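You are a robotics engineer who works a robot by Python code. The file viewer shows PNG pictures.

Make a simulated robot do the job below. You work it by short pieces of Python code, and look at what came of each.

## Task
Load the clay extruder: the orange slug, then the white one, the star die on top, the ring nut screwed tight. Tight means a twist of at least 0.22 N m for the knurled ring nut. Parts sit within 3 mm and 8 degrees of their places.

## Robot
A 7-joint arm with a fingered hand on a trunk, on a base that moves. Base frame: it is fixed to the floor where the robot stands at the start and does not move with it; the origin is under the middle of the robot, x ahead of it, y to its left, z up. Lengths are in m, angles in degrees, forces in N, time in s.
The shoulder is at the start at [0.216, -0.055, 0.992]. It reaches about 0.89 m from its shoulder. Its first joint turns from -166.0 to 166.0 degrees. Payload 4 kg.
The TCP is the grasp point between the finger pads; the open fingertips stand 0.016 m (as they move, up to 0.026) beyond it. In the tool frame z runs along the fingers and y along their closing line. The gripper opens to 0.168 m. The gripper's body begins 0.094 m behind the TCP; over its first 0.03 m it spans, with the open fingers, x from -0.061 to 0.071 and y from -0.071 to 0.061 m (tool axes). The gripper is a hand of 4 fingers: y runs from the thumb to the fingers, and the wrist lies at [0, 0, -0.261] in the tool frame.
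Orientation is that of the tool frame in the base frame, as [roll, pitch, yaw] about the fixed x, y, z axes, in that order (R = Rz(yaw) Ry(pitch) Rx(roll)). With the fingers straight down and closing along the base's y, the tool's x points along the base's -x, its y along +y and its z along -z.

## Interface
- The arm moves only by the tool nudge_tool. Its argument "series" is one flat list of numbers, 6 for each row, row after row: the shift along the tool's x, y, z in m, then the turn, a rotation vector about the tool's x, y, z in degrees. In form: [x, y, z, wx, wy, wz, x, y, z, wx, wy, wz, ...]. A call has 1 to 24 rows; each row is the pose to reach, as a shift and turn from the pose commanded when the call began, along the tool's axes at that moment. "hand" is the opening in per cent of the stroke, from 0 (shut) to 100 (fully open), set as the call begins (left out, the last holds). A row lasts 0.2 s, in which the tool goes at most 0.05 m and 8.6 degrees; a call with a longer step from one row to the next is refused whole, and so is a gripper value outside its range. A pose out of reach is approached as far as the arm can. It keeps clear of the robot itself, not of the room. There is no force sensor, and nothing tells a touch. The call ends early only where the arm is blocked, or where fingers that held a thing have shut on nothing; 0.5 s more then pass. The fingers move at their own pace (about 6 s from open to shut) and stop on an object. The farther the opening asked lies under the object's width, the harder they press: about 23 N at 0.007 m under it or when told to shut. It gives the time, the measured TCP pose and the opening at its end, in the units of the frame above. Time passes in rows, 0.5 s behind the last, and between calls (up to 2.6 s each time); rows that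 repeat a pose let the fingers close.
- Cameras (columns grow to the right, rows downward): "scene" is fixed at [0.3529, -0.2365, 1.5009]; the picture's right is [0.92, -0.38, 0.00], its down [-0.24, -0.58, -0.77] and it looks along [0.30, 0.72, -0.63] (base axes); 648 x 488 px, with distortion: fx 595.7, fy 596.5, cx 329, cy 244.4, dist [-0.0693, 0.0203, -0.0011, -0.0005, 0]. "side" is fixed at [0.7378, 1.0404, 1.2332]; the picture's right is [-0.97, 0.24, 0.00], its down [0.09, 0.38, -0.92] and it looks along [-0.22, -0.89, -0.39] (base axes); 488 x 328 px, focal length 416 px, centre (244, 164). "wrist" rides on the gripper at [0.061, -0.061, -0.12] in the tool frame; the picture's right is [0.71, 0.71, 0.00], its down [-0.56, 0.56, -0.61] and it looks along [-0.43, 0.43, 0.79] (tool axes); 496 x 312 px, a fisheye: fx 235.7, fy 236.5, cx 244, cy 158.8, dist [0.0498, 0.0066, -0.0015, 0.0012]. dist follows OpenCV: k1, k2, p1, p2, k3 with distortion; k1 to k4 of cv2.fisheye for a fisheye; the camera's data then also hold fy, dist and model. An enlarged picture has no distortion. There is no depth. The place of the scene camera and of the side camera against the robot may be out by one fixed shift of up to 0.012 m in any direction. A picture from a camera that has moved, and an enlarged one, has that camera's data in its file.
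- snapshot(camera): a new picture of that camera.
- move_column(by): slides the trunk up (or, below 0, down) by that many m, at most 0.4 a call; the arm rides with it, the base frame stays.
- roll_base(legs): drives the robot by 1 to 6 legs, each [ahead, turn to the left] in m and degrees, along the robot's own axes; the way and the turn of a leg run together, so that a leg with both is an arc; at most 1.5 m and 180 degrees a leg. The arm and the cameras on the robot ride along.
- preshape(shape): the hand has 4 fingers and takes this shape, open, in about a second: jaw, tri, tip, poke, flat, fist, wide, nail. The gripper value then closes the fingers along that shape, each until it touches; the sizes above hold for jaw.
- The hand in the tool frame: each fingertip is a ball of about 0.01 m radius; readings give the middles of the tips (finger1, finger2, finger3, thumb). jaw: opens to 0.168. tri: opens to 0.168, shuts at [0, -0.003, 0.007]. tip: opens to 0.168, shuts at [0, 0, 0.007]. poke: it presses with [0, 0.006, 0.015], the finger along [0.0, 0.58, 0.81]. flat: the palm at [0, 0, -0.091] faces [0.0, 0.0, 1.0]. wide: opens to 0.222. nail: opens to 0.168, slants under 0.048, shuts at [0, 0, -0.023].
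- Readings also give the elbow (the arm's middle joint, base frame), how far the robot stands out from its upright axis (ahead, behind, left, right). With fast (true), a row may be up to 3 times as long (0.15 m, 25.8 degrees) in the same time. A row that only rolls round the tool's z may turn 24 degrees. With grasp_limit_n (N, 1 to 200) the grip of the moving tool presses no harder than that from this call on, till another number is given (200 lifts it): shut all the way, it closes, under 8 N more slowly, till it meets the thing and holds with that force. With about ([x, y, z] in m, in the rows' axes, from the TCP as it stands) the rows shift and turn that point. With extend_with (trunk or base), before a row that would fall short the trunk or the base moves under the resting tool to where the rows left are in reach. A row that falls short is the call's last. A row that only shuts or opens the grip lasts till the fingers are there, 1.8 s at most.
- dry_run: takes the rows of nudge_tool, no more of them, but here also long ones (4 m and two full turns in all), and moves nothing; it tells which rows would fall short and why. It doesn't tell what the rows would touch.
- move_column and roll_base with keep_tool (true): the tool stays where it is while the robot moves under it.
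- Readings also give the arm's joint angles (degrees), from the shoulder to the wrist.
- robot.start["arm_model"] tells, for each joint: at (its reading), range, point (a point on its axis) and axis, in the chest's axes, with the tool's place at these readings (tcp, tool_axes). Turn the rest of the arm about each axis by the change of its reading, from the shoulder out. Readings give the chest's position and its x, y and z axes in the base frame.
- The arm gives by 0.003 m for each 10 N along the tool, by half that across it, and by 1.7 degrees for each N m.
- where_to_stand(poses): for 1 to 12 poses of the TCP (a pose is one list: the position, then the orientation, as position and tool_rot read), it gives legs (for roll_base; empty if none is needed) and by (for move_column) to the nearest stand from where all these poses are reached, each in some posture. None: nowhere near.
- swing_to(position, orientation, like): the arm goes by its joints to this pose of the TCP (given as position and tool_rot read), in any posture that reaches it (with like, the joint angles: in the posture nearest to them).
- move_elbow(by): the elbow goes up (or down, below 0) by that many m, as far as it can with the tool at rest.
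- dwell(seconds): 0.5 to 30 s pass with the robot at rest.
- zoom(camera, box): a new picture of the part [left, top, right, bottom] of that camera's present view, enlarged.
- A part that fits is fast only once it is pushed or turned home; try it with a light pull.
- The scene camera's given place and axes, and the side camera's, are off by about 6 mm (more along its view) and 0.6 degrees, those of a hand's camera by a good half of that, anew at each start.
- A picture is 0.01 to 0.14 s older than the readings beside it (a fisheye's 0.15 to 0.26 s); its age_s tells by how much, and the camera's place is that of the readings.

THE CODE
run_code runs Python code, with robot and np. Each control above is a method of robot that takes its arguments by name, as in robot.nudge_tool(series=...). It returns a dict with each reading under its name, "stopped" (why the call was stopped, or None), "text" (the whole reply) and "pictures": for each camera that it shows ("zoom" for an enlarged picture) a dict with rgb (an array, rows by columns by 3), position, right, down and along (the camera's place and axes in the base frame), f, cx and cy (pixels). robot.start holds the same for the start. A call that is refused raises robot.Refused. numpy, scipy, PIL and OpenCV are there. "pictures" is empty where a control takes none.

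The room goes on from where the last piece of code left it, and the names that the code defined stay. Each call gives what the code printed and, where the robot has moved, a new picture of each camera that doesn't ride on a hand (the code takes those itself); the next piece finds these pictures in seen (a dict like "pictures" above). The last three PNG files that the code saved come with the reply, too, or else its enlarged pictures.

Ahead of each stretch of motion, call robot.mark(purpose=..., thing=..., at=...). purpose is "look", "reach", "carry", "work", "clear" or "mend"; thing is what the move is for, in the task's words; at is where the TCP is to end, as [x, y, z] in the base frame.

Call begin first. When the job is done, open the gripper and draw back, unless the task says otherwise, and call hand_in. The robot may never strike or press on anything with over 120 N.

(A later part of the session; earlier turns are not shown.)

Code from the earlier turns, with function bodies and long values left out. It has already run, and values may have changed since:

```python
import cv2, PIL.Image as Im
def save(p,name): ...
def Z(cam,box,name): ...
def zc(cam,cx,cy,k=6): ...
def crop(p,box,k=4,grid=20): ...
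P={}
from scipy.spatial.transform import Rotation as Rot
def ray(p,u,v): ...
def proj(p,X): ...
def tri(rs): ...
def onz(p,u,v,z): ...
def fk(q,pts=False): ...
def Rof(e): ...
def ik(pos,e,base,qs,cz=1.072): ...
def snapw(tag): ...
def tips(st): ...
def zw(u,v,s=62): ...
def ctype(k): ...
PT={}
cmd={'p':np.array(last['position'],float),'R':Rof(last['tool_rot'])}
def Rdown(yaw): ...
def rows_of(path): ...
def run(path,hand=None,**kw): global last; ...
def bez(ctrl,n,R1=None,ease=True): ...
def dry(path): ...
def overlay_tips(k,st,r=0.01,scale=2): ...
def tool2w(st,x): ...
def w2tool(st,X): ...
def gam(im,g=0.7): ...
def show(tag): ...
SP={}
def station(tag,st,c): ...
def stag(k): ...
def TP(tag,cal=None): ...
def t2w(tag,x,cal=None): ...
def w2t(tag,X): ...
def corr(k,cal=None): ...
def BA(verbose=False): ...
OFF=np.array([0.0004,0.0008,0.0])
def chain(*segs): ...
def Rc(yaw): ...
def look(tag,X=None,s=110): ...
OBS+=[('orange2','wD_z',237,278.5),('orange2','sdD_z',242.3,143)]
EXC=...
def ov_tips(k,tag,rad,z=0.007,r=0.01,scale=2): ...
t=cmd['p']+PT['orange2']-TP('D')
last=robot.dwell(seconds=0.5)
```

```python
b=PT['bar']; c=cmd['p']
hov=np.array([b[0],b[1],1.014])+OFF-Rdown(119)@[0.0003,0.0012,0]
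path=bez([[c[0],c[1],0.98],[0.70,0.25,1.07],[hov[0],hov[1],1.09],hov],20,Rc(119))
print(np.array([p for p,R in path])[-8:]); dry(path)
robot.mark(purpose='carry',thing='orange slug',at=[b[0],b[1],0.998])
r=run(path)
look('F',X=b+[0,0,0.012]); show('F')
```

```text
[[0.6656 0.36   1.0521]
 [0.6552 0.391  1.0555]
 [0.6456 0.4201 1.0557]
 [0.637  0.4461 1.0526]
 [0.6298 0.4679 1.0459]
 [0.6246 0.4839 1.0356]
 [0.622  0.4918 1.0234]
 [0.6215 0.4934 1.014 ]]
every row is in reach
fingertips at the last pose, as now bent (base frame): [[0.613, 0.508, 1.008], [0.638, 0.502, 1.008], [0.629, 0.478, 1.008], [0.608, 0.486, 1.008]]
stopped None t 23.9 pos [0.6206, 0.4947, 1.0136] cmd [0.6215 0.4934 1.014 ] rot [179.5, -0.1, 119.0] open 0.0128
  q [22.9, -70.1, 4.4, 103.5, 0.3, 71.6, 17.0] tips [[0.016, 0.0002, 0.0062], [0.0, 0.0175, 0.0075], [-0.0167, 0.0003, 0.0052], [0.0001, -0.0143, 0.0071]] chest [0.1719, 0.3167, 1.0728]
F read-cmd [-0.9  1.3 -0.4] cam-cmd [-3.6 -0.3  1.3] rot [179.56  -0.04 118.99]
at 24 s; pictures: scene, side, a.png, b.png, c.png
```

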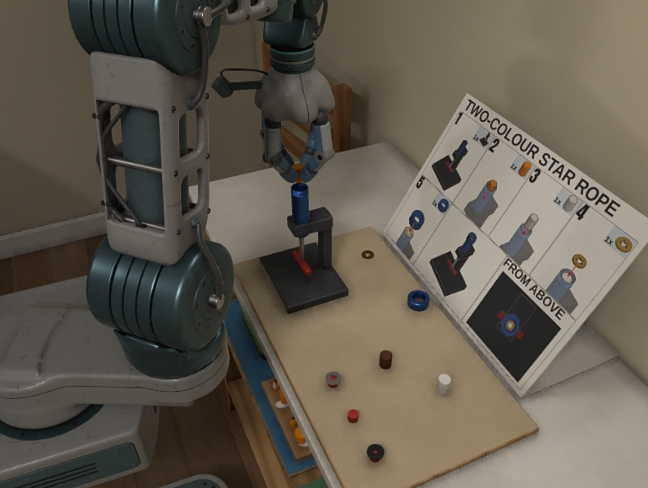

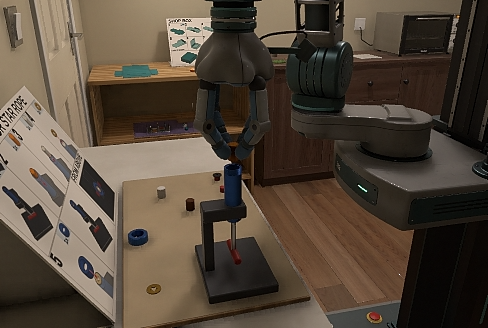

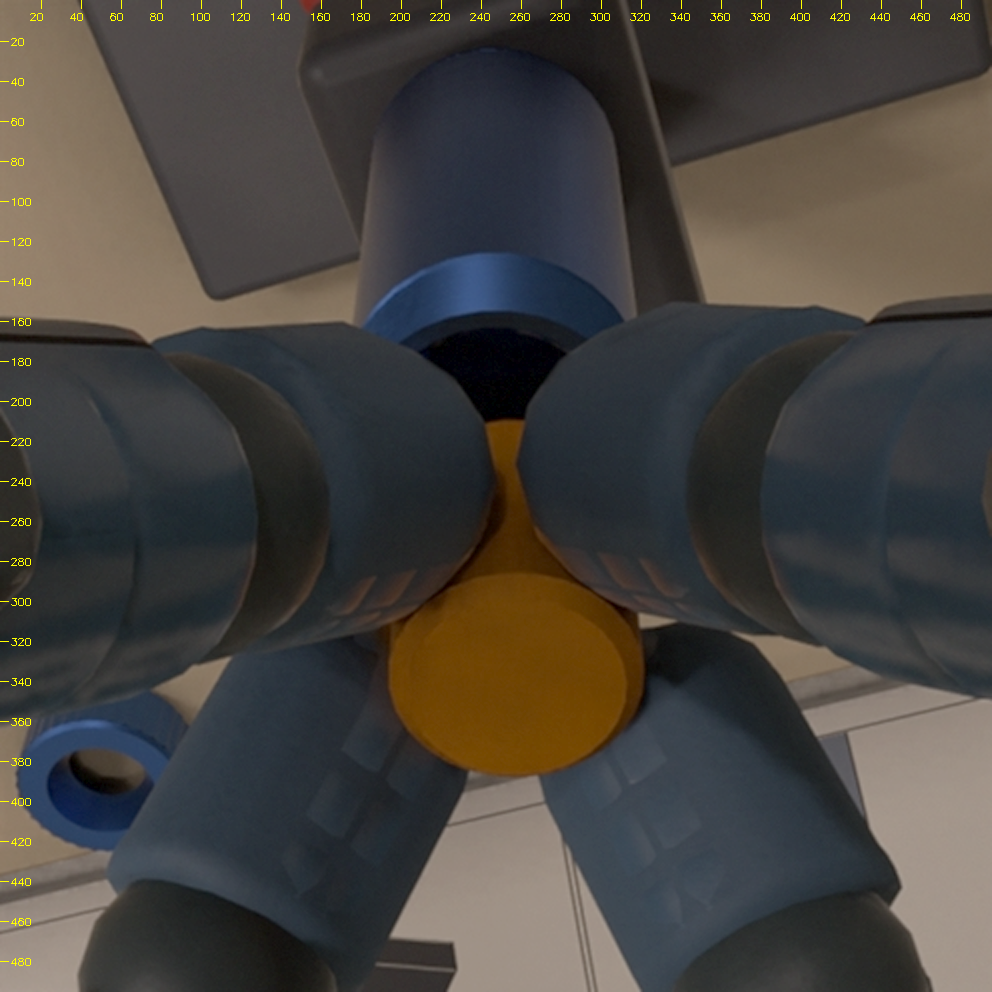

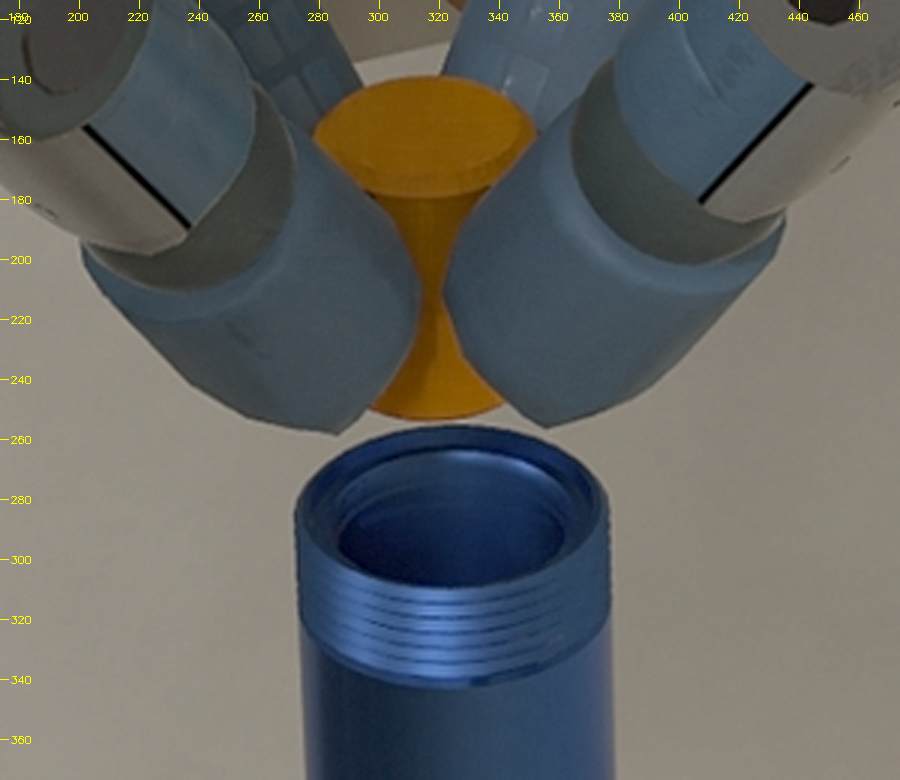

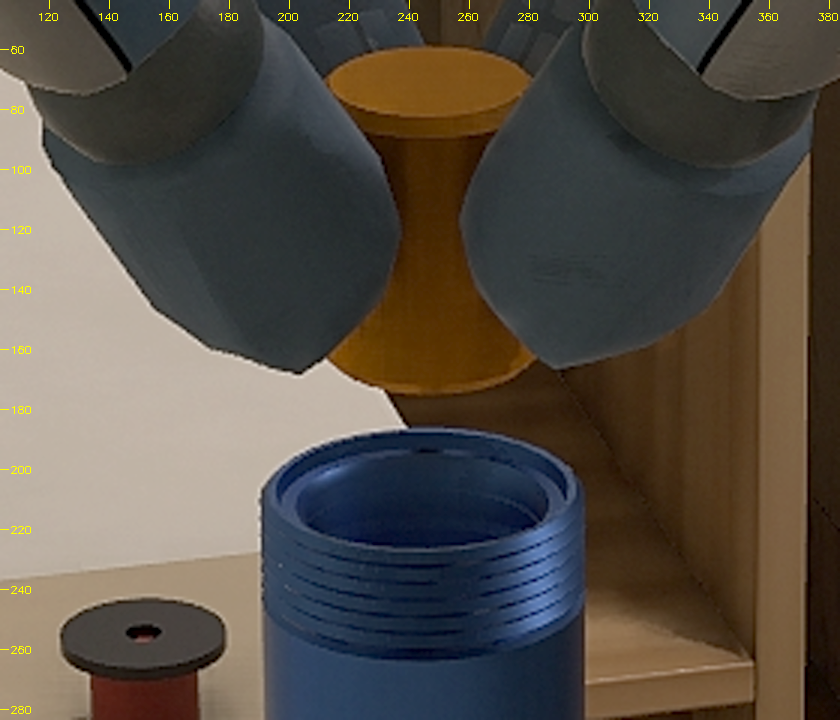

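```python
OBS+=[('sF','scF_z',315.5,156),('sF','sdF_z',247.3,70.3),('sF','wF_z',257.7,342),('bar','scF_z',324.5,283.5),('bar','sdF_z',244.8,207.5)]
BA()
def circ(c,r,n=(0,0,1),N=72):
    n=np.array(n,float);n/=np.linalg.norm(n);a=np.cross([0,1,0],n);a/=np.linalg.norm(a);b=np.cross(n,a)
    th=np.linspace(0,2*np.pi,N,endpoint=False); return np.array(c)+r*(np.cos(th)[:,None]*a+np.sin(th)[:,None]*b)
def ovl(k,curves,box=None,scale=4,g=0.6,pad=25):
    p=corr(k); uvs=[proj(p,c) for c in curves]
    if box is None:
        A=np.vstack(uvs); box=[max(0,int(A[:,0].min())-pad),max(0,int(A[:,1].min())-pad),int(A[:,0].max())+pad,int(A[:,1].max())+pad]
    im=gam(crop(p,box,scale,20),g)
    for uv in uvs:
        for q in (uv-box[:2]+.5)*scale-.5: cv2.circle(im,(int(round(q[0]*16)),int(round(q[1]*16))),14,(0,255,0),-1,cv2.LINE_AA,4)
    return im
def hs(*ims):
    H=max(i.shape[0] for i in ims); return np.hstack([np.pad(i,((0,H-i.shape[0]),(0,4),(0,0))) for i in ims])
def slugc(t,n=(0,0,1)):
    n=np.array(n,float)/np.linalg.norm(n); return [circ(t,0.0080,n),circ(t-0.0012*n,0.0092,n),circ(t-0.0228*n,0.0092,n),circ(t-0.024*n,0.008,n)]
def barc(b): return [circ(b,0.0130),circ(b,0.0120),circ(b-[0,0,.0095],0.0135)]
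cv=slugc(PT['sF'])+barc(PT['bar'])
save(hs(ovl('scF_z',cv),ovl('sdF_z',cv)),'a.png'); save(ovl('wF_z',cv,scale=3),'b.png')
print(PT['sF']-PT['bar'])
```

```text
cor wA_cor [-0.33  0.3 ]
  exc [ 0.0408 -0.5825]
  exc [0.4392 0.3446]
  exc [ 0.1424 -0.1267]
sc [ 4.9  6.8 22.5] [0.35 0.47 0.27]
sd [-2.7 10.5 -6.5] [ 0.06  0.13 -0.01]
w [ 0.4 -1.1  1.4] [-0.22 -0.17 -0.14]
A d [ 0.02 -0.1  -0.02] true-cmd [-0.29 -0.72  0.25]
B d [-0.37  0.03 -0.15] true-cmd [-1.23 -1.02 -0.52]
C d [-0.11 -0.48 -0.06] true-cmd [-0.32 -1.09  0.21]
D d [0.44 0.44 0.35] true-cmd [0.17 0.46 0.61]
E d [ 0. -0.  0.] true-cmd [-0.5  -0.63  0.59]
F d [-0.03  0.04 -0.03] true-cmd [-1.25  0.44  0.16]
cost 22.61569601636458
bar [0.6219 0.4934 0.9781]
brown [0.6661 0.2694 0.8125]
cor [0.5219 0.5795 0.7884]
cor2 [0.8076 0.0891 0.7884]
die [0.7539 0.5088 0.7903]
nut [0.7754 0.3629 0.8038]
orange [0.6916 0.1365 0.8127]
orange2 [0.7453 0.1329 0.8124]
sF [0.6213 0.4951 1.0152]
white [0.7213 0.1973 0.8126]
[-0.0007  0.0017  0.0371]
at 24 s; pictures: a.png, b.png
```

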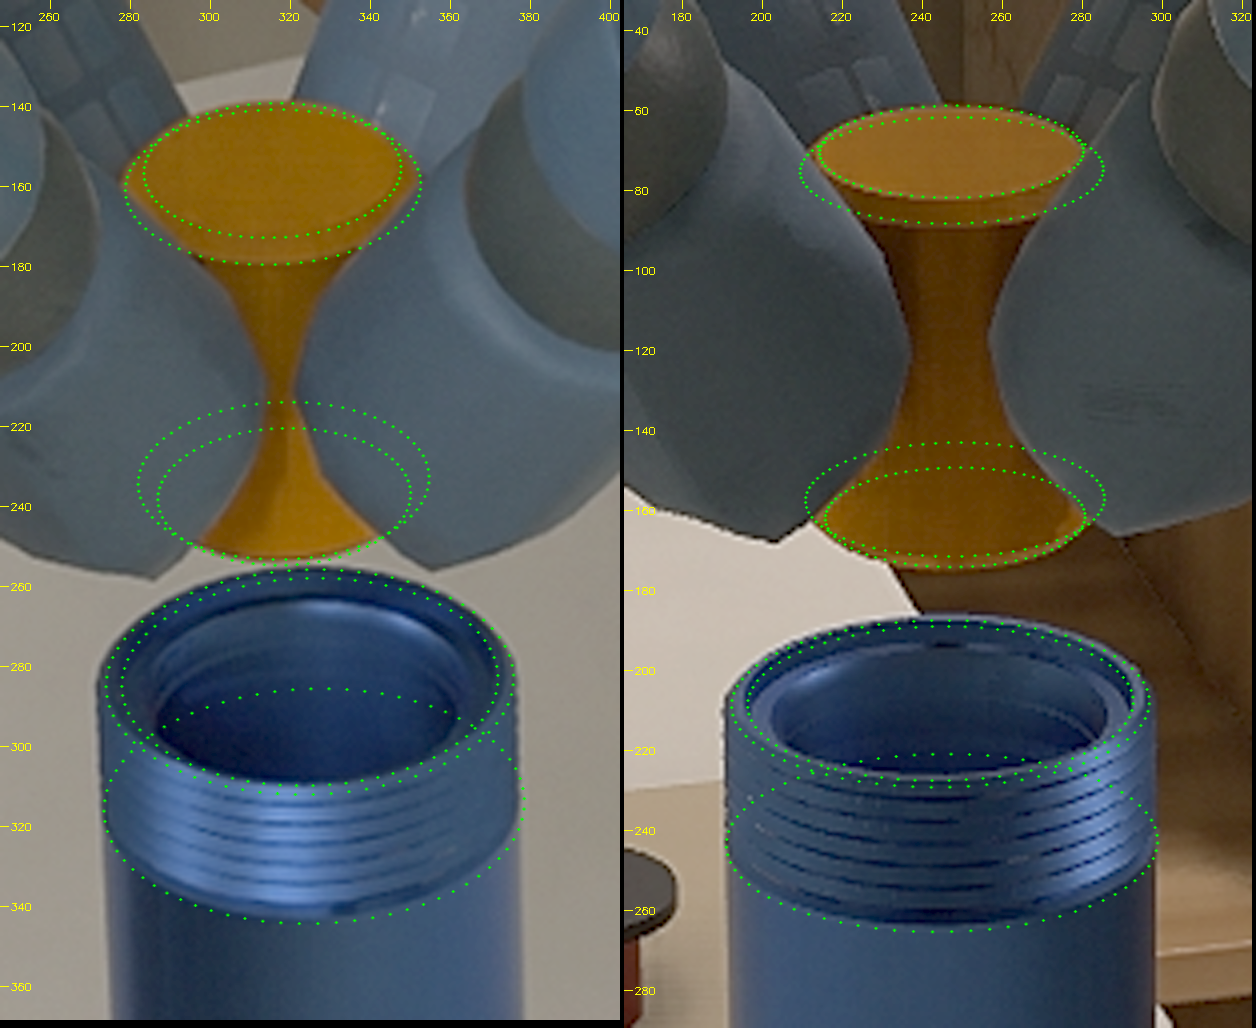

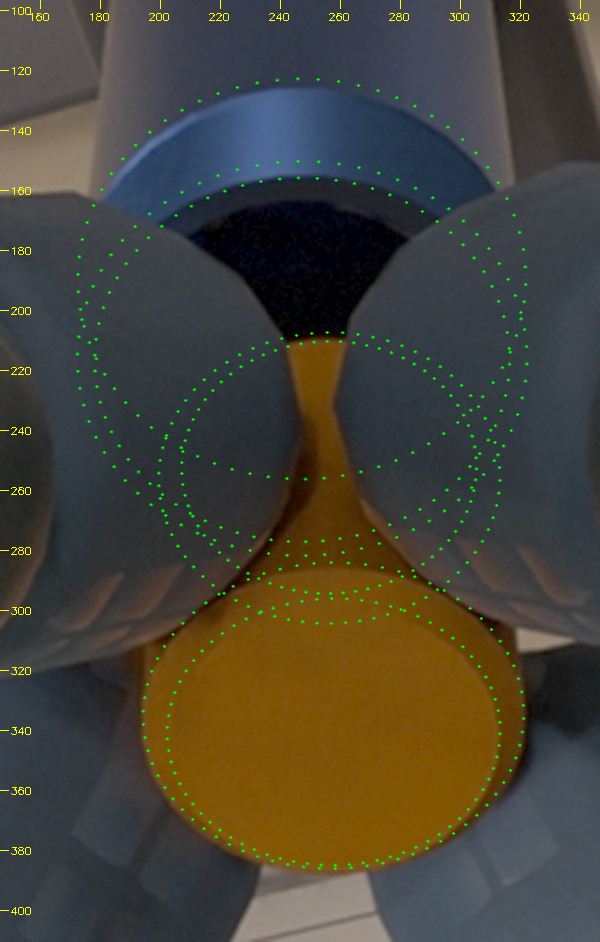

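```python
c=cmd['p']; d=np.array([0.0006,-0.0019,0])
path=[(c+d+[0,0,-z],cmd['R']) for z in (0.003,0.007,0.011,0.0145,0.018)]
r=run(path)
look('G',X=b+[0,0,0.008]); show('G')
```

```text
stopped None t 26.2 pos [0.6211, 0.4916, 0.9984] cmd [0.6221 0.4915 0.996 ] rot [179.6, -0.2, 119.0] open 0.0125
  q [27.4, -74.7, 7.9, 102.8, 0.0, 68.9, 17.2] tips [[0.016, 0.0002, 0.0062], [0.0, 0.0175, 0.0075], [-0.0166, 0.0003, 0.0064], [0.0001, -0.0143, 0.0071]] chest [0.1716, 0.3168, 1.0725]
G read-cmd [-1.   0.1  2.4] cam-cmd [-3.7 -1.5  1.5] rot [179.61  -0.19 119.02]
at 26 s; pictures: scene, side, a.png, b.png, c.png
```

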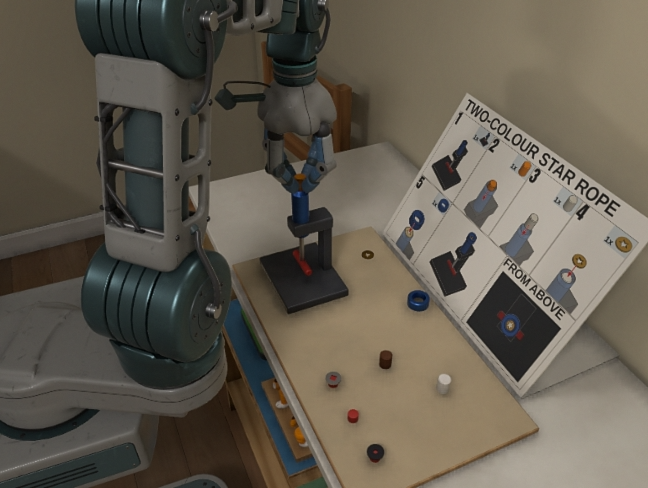

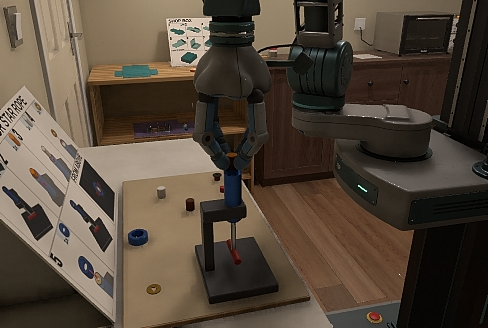

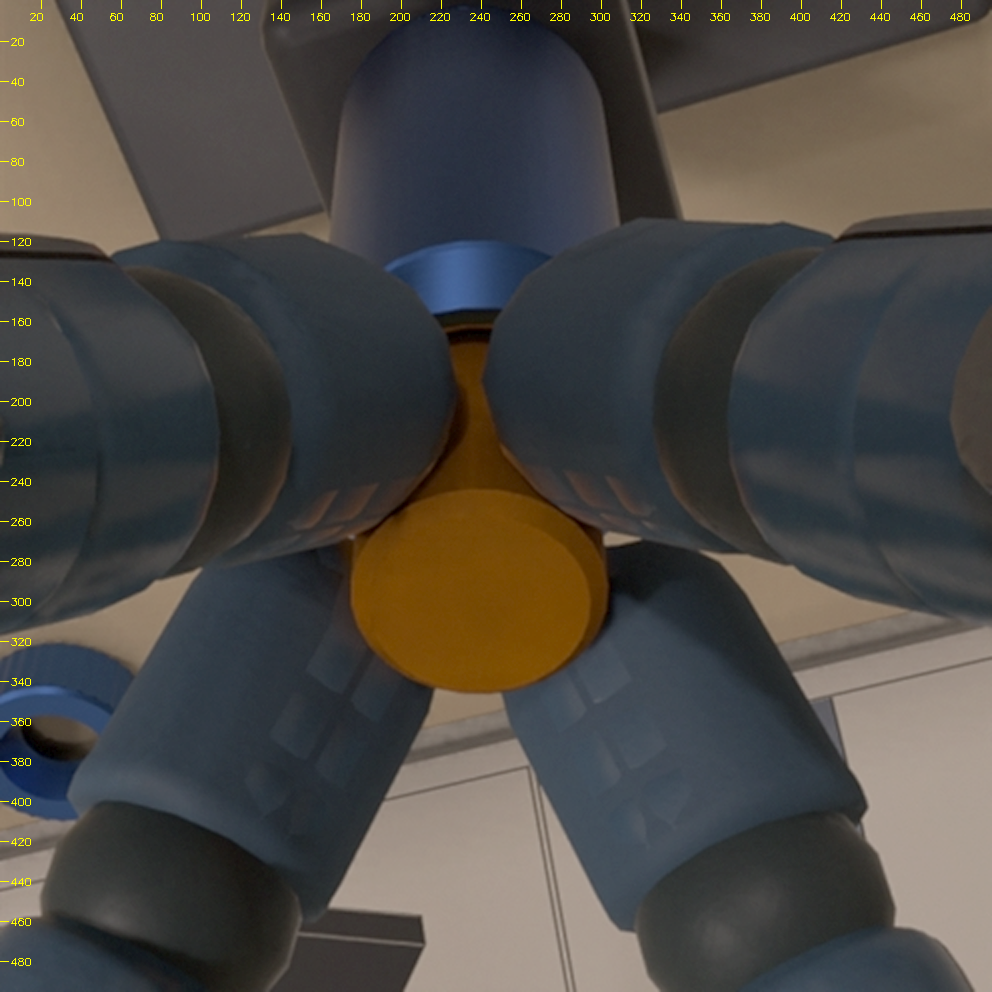

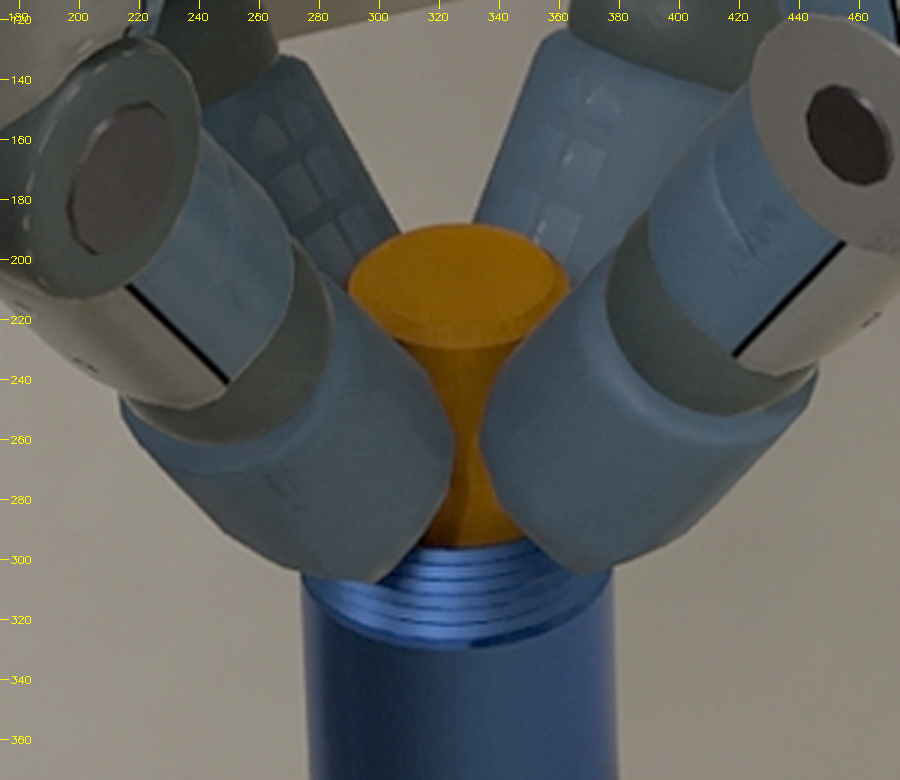

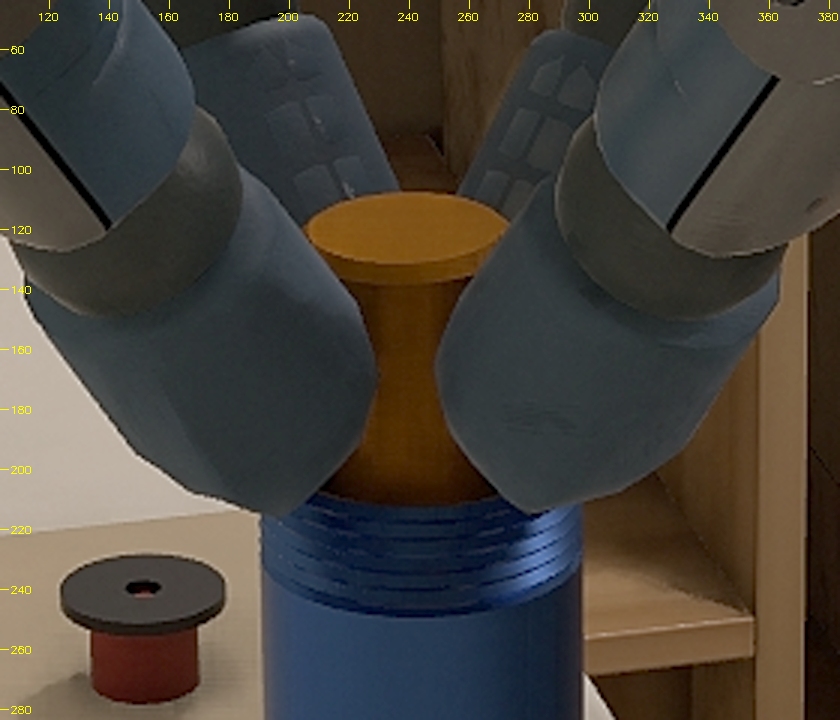

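```python
def T3(*o): 
    X,e=tri([ray(corr(k),u,v) for k,u,v in o]); print('res mm',(np.array(e)*1000).round(2)); return X
X=T3(('scG_z',326.5,205.5),('sdG_z',240,119.3)); print(X-PT['bar'], X-PT['sF'])
cv=slugc(X)+barc(PT['bar'])
save(hs(ovl('scG_z',cv),ovl('sdG_z',cv)),'a.png')
```

```text
res mm [0.01 0.01]
[ 0.0008 -0.0005  0.0197] [ 0.0015 -0.0022 -0.0174]
at 26 s; pictures: a.png
```

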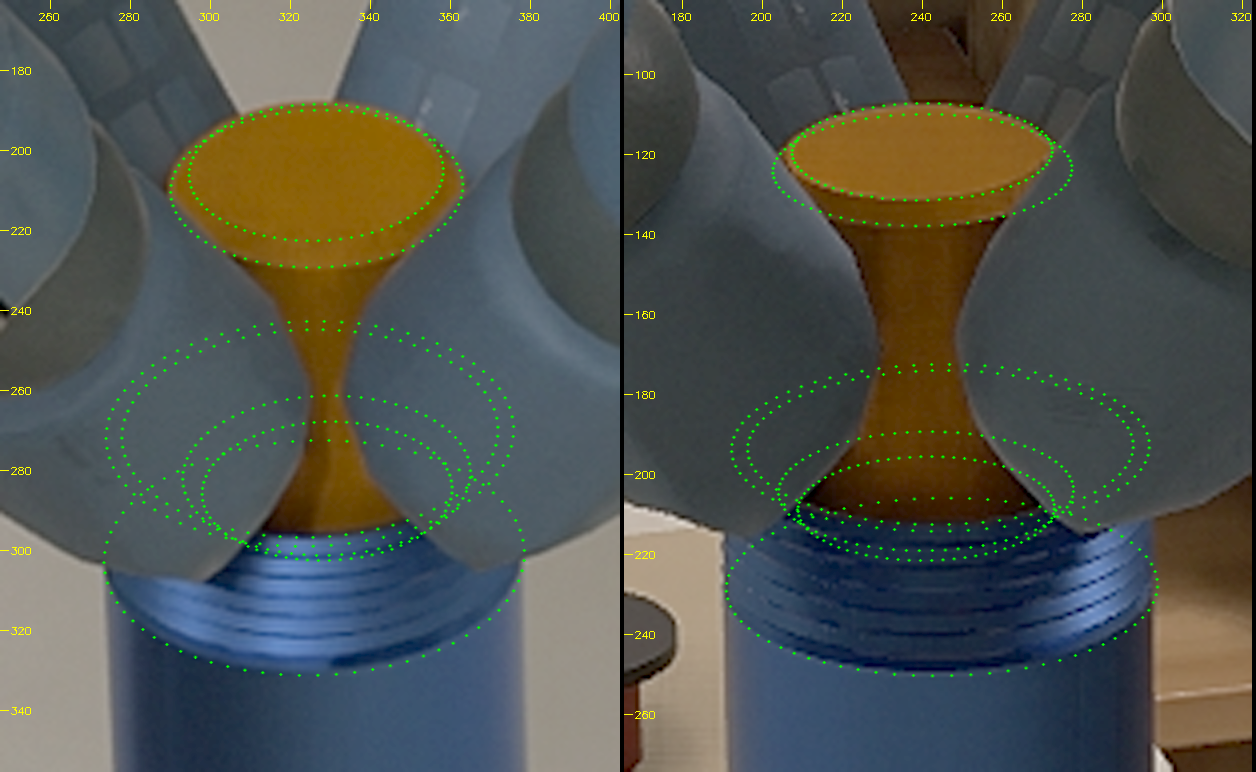

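```python
robot.mark(purpose='clear',thing='orange slug',at=[b[0],b[1],0.997])
c=cmd['p']+[-0.0007,0.0004,0]
r=run([(c,cmd['R']),(c,cmd['R'])],hand=23)
look('H',X=b+[0,0,0.004]); show('H')
```

```text
stopped None t 27.5 pos [0.6224, 0.4923, 0.9974] cmd [0.6214 0.4919 0.996 ] rot [179.4, -0.1, 118.9] open 0.0372
  q [27.4, -74.7, 7.9, 102.8, 0.2, 68.9, 17.1] tips [[0.0293, -0.0009, 0.0072], [-0.0006, 0.0287, 0.0064], [-0.0279, -0.0006, 0.0072], [-0.0001, -0.0279, 0.0067]] chest [0.1719, 0.3168, 1.0725]
H read-cmd [1.  0.4 1.4] cam-cmd [-0.1 -0.   0.9] rot [179.43  -0.09 118.94]
at 28 s; pictures: scene, side, a.png, b.png, c.png
```

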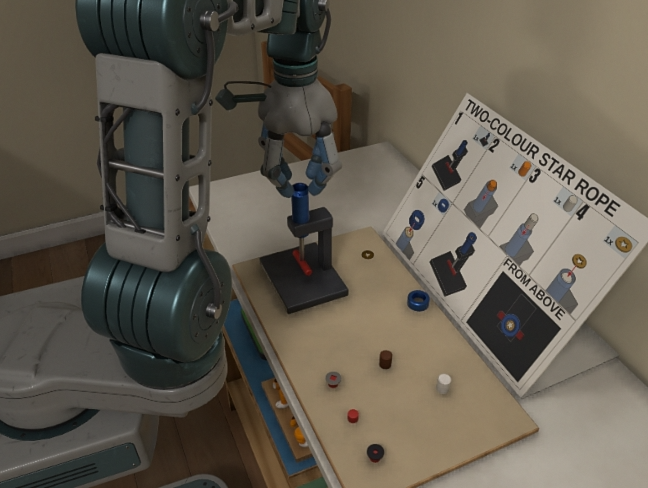

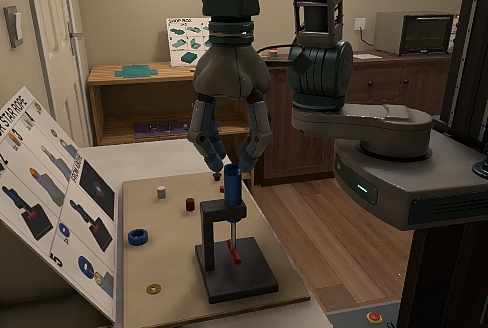

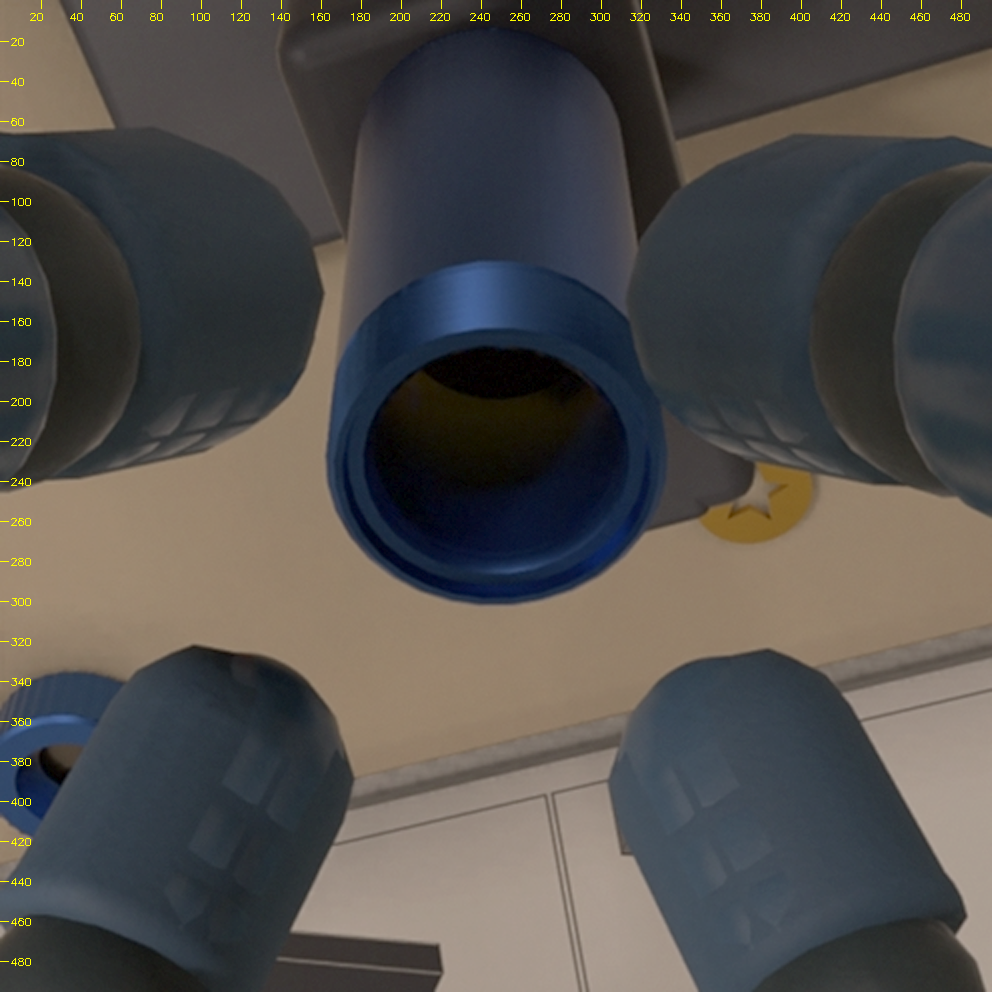

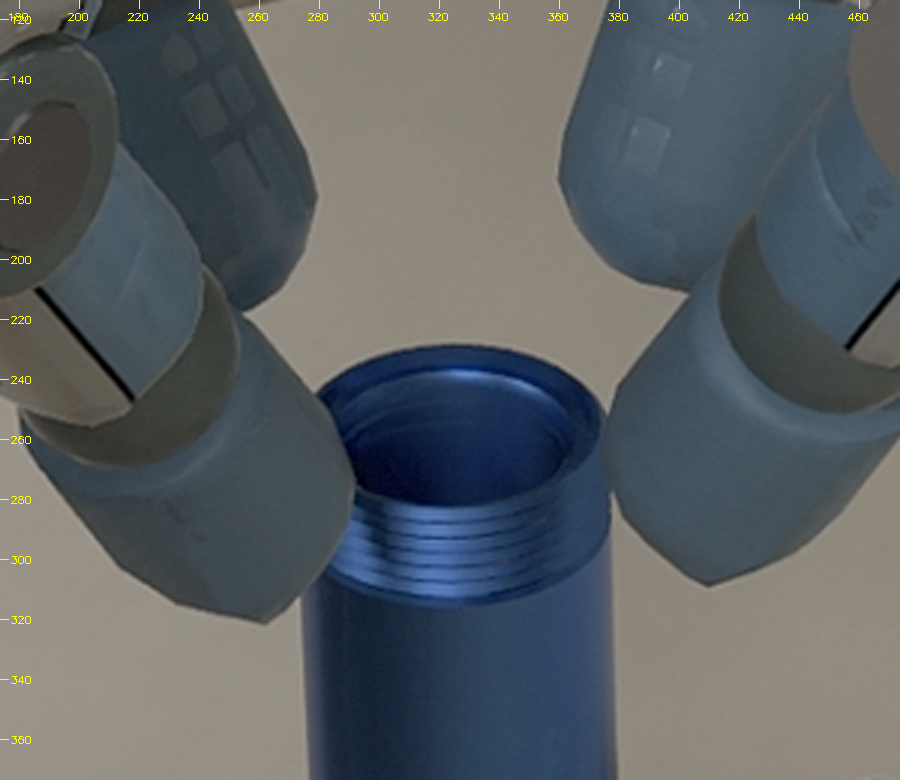

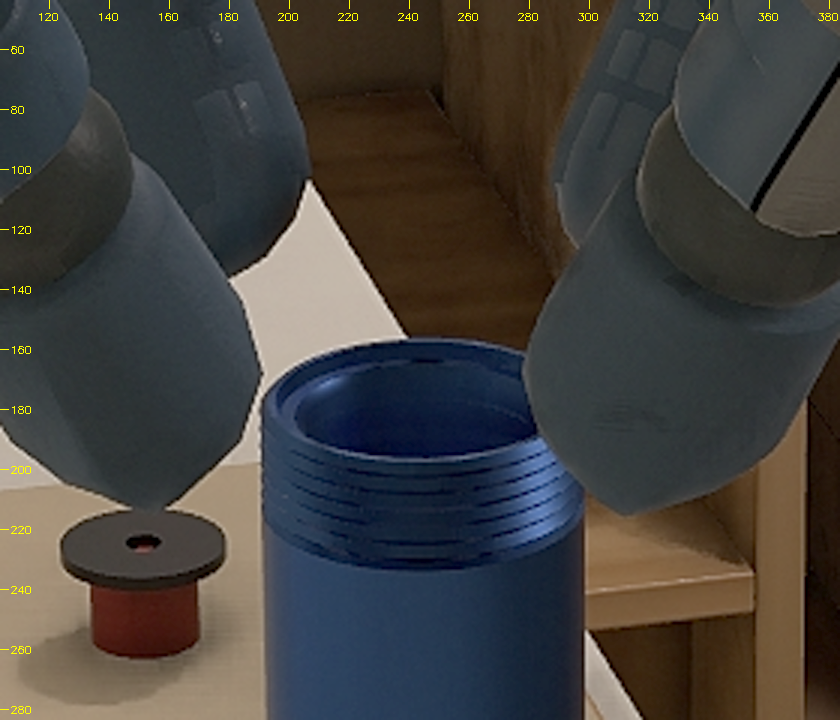

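```python
OBS+=[('bar','wH_z',248,233)]
BA()
o_,d_=ray(corr('wH_z'),248,198)
for z in (0.955,0.952,0.95,0.947): 
    q=o_+d_*(z-o_[2])/d_[2]; print(z,np.linalg.norm((q-PT['bar'])[:2]))
wv=PT['white']+[0,0,0]; c=cmd['p']
path=chain(([[c[0],c[1],1.07],[0.68,0.30,1.06],[wv[0],wv[1],0.97],[wv[0],wv[1],0.852]],17,Rdown(119),True),([[wv[0],wv[1],0.8125]],6,None,False))
print(np.array([p for p,R in path])[:7])
robot.mark(purpose='reach',thing='white slug',at=list(wv))
r=run(path,hand=23)
look('I'); show('I')
```

```text
cor wA_cor [-0.29  0.32]
  exc [ 0.0934 -0.6655]
  exc [0.4735 0.2749]
  exc [ 0.1898 -0.2061]
sc [ 5.1  6.9 22.2] [0.35 0.45 0.25]
sd [-2.1 10.6 -6.8] [ 0.07  0.1  -0.02]
w [ 0.3 -1.   1.5] [-0.19 -0.15 -0.17]
A d [-0.19 -0.03 -0.07] true-cmd [-0.51 -0.65  0.2 ]
B d [-0.4   0.08 -0.21] true-cmd [-1.25 -0.97 -0.58]
C d [-0.14 -0.43 -0.11] true-cmd [-0.36 -1.04  0.15]
D d [0.38 0.46 0.32] true-cmd [0.11 0.48 0.57]
E d [ 0. -0. -0.] true-cmd [-0.5  -0.63  0.59]
F d [-0.23  0.17 -0.2 ] true-cmd [-1.45  0.57 -0.01]
G d [ 0. -0.  0.] true-cmd [-1.29 -0.33  1.22]
H d [ 0.52 -0.33  0.37] true-cmd [ 0.84 -0.19  1.09]
cost 23.758455783274506
bar [0.6217 0.4936 0.978 ]
brown [0.6661 0.2694 0.8124]
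cor [0.5216 0.5796 0.7883]
cor2 [0.8077 0.0892 0.7883]
die [0.7538 0.509  0.7902]
nut [0.7753 0.3631 0.8037]
orange [0.6917 0.1365 0.8126]
orange2 [0.7454 0.133  0.8123]
sF [0.6211 0.4952 1.0152]
white [0.7213 0.1974 0.8124]
0.955 0.006974585000094641
0.952 0.008715864764876298
0.95 0.009876780142368858
0.947 0.011618209218630193
[[0.6218 0.4906 1.0054]
 [0.6241 0.4833 1.0187]
 [0.6291 0.4672 1.0304]
 [0.6363 0.4445 1.0376]
 [0.6449 0.4176 1.0402]
 [0.6546 0.3879 1.0385]
 [0.6648 0.3569 1.0324]]
stopped None t 32.7 pos [0.722, 0.1965, 0.8125] cmd [0.7213 0.1974 0.8125] rot [-180.0, 0.0, 118.8] open 0.0372
  q [52.4, -55.5, 34.4, 104.7, 0.0, 40.9, -26.8] tips [[0.0293, -0.0009, 0.0072], [-0.0006, 0.0287, 0.0064], [-0.0279, -0.0006, 0.0072], [-0.0001, -0.0279, 0.0067]] chest [0.1719, 0.3167, 1.0728]
I read-cmd [ 0.7 -0.9  0. ] cam-cmd [-1.1 -1.2  0.9] rot [-179.96    0.    118.85]
at 33 s; pictures: scene, side, a.png, b.png, c.png
```

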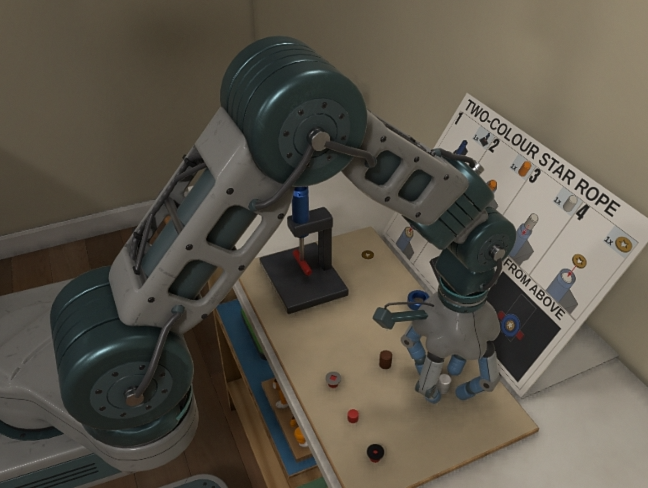

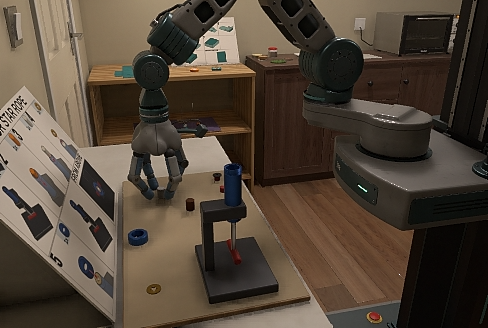

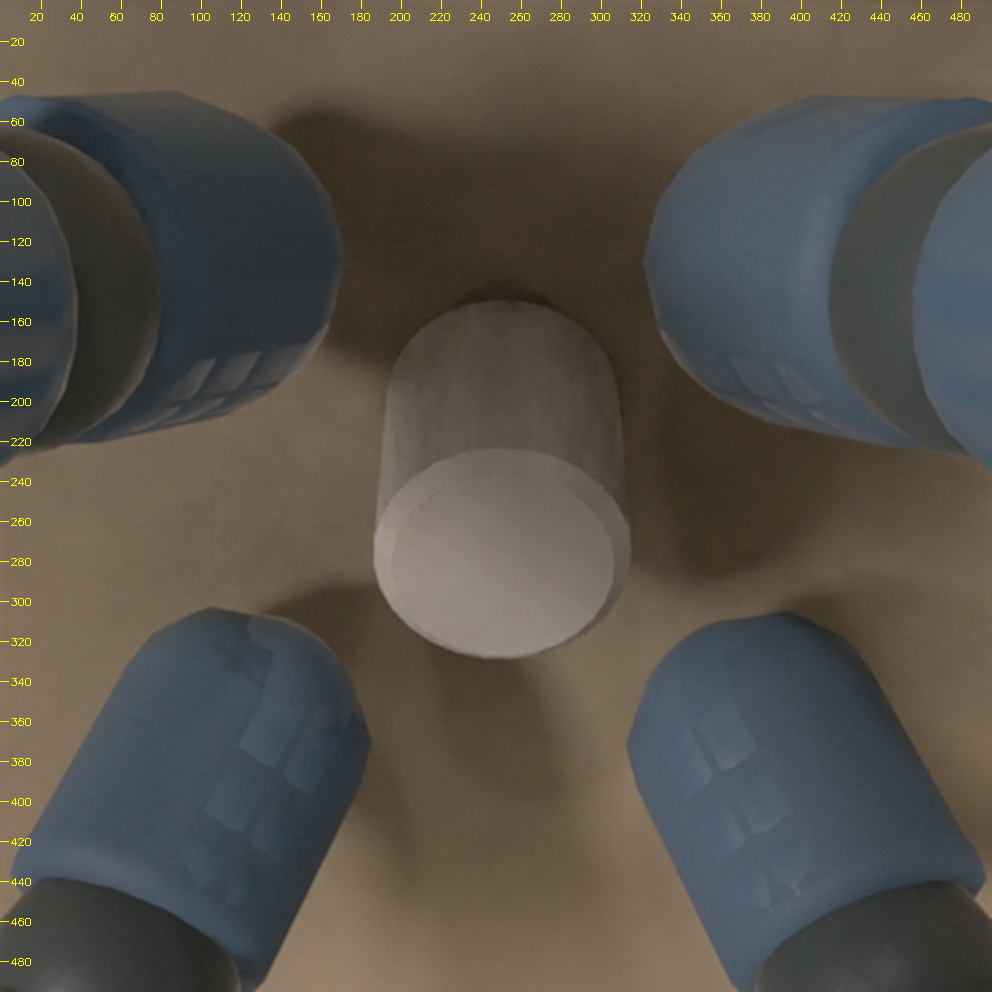

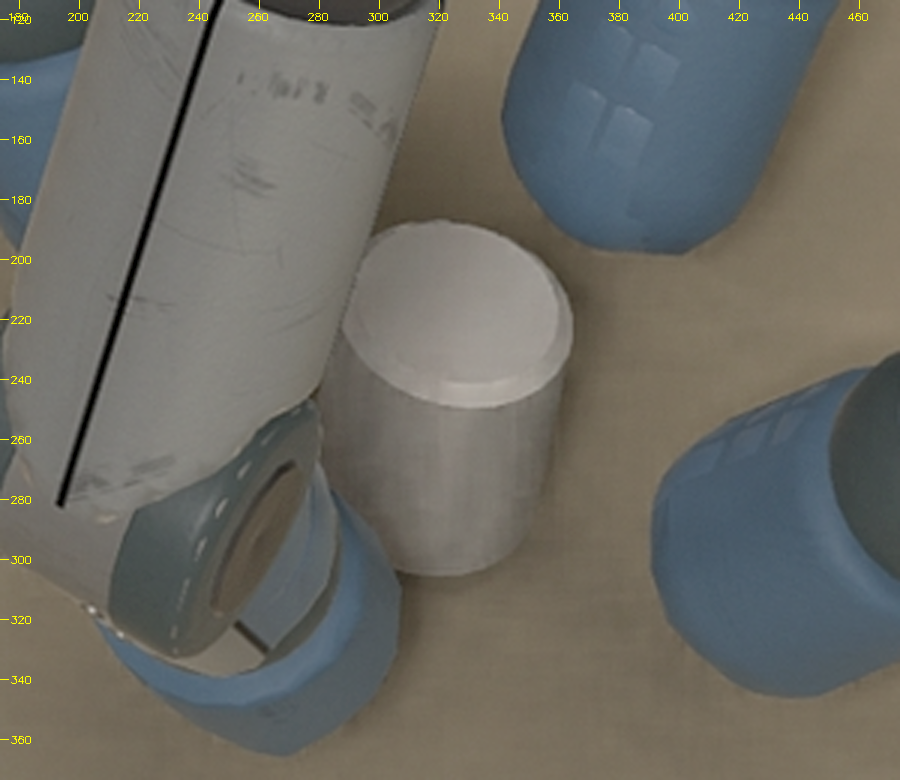

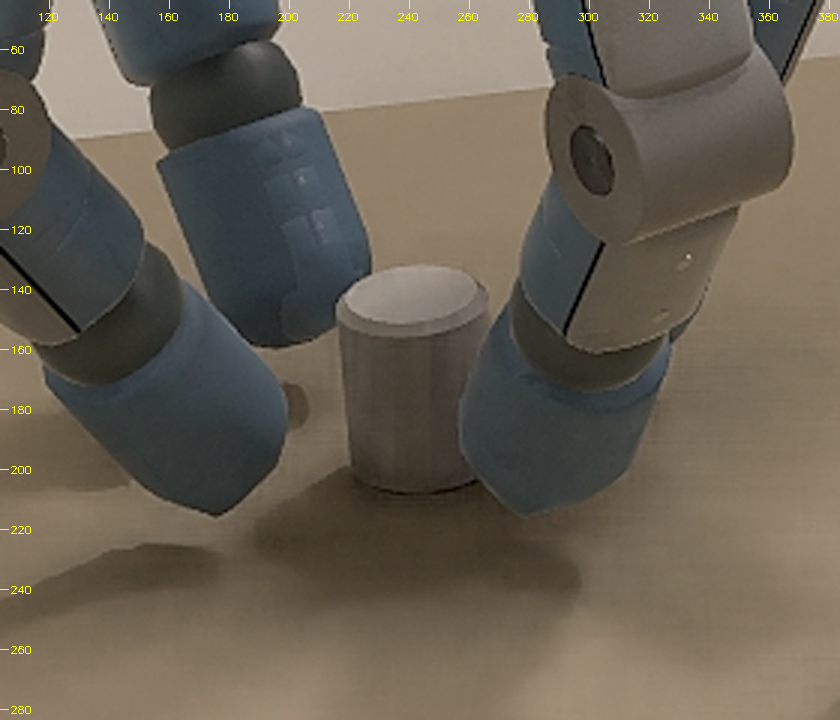

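```python
OBS+=[('white','wI_z',250.7,282.3)]
r=run([(cmd['p'],cmd['R'])],hand=0,grasp_limit_n=6)
assert 0.010<r['opening']<0.019
b=PT['bar']; c=cmd['p']
hov=np.array([0.6216,0.4919,1.010])
path=bez([[c[0],c[1],0.97],[0.69,0.29,1.07],[hov[0],hov[1],1.09],hov],18,Rdown(119))
robot.mark(purpose='carry',thing='white slug',at=[b[0],b[1],0.997])
r=run(path)
look('J',X=b+[0,0,0.012]); show('J')
```

```text
stopped None t 34.1 pos [0.7218, 0.1964, 0.8128] cmd [0.7213 0.1974 0.8125] rot [-180.0, 0.0, 118.8] open 0.0098
  q [52.4, -55.5, 34.4, 104.7, 0.0, 41.0, -26.8] tips [[0.0175, -0.0002, 0.0069], [0.0, 0.0179, 0.0081], [-0.0164, 0.0, 0.0073], [0.0003, -0.0145, 0.0073]] chest [0.1718, 0.3167, 1.0728]
Traceback (most recent call last):
  File "code33", line 4, in <module>
    assert 0.010<r['opening']<0.019
           ^^^^^^^^^^^^^^^^^^^^^^^^
AssertionError
at 34 s; pictures: scene, side
```

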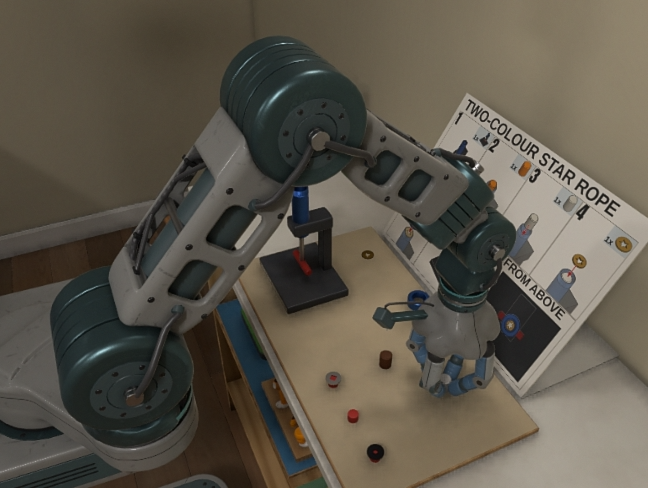

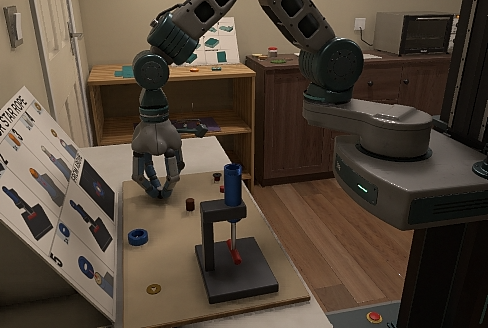

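```python
look('J'); save(hs(gam(P['wJ_z']['rgb']),gam(P['scJ_z']['rgb']),gam(P['sdJ_z']['rgb'])),'a.png')
```

```text
J read-cmd [ 0.5 -1.   0.3] cam-cmd [-1.4 -1.4  1.2] rot [-179.96   -0.    118.85]
at 34 s; pictures: a.png
```

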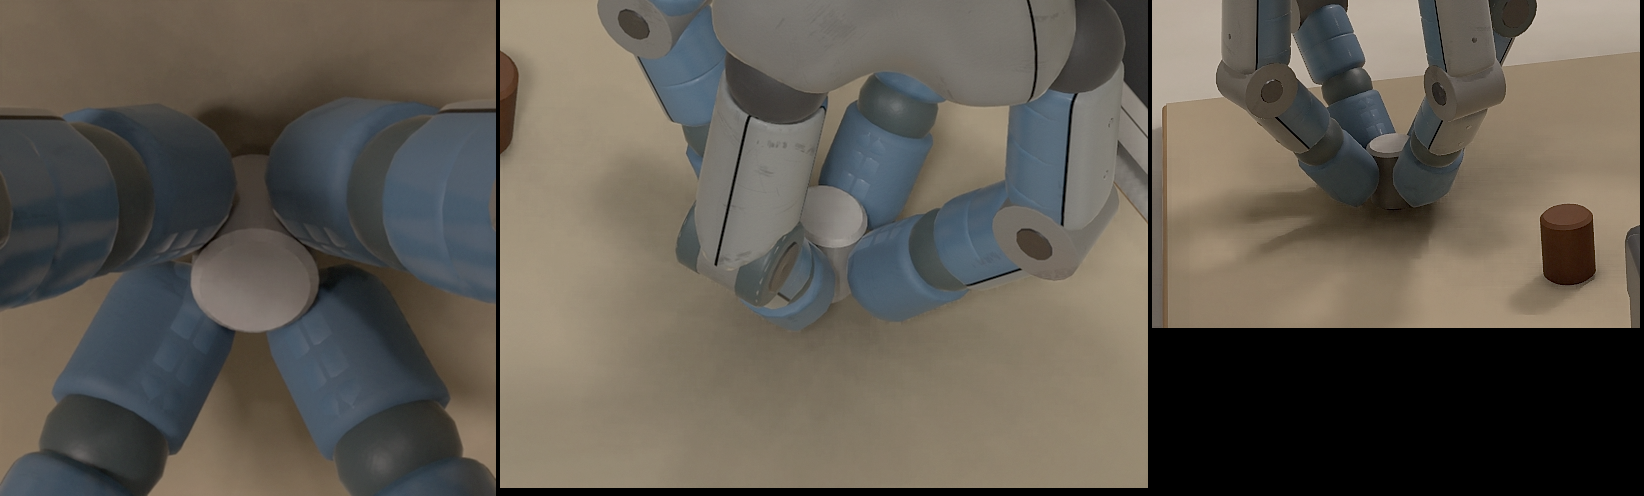

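```python
b=PT['bar']; c=cmd['p']
hov=np.array([0.6216,0.4919,1.010])
path=bez([[c[0],c[1],0.97],[0.69,0.29,1.07],[hov[0],hov[1],1.09],hov],18,Rdown(119))
robot.mark(purpose='carry',thing='white slug',at=[b[0],b[1],0.997])
r=run(path)
look('K',X=b+[0,0,0.012]); show('K')
```

```text
stopped None t 38.2 pos [0.6215, 0.4901, 1.0109] cmd [0.6216 0.4919 1.01  ] rot [-179.9, 0.0, 118.8] open 0.011
  q [25.2, -72.0, 6.2, 102.1, 0.0, 71.8, 16.9] tips [[0.0175, -0.0002, 0.0069], [-0.0002, 0.0177, 0.0073], [-0.0157, -0.0003, 0.0056], [0.0003, -0.015, 0.0079]] chest [0.172, 0.3168, 1.0724]
K read-cmd [-0.1 -1.8  0.9] cam-cmd [-1.7 -2.7  0.3] rot [-179.9    -0.02  118.86]
at 38 s; pictures: scene, side, a.png, b.png, c.png
```

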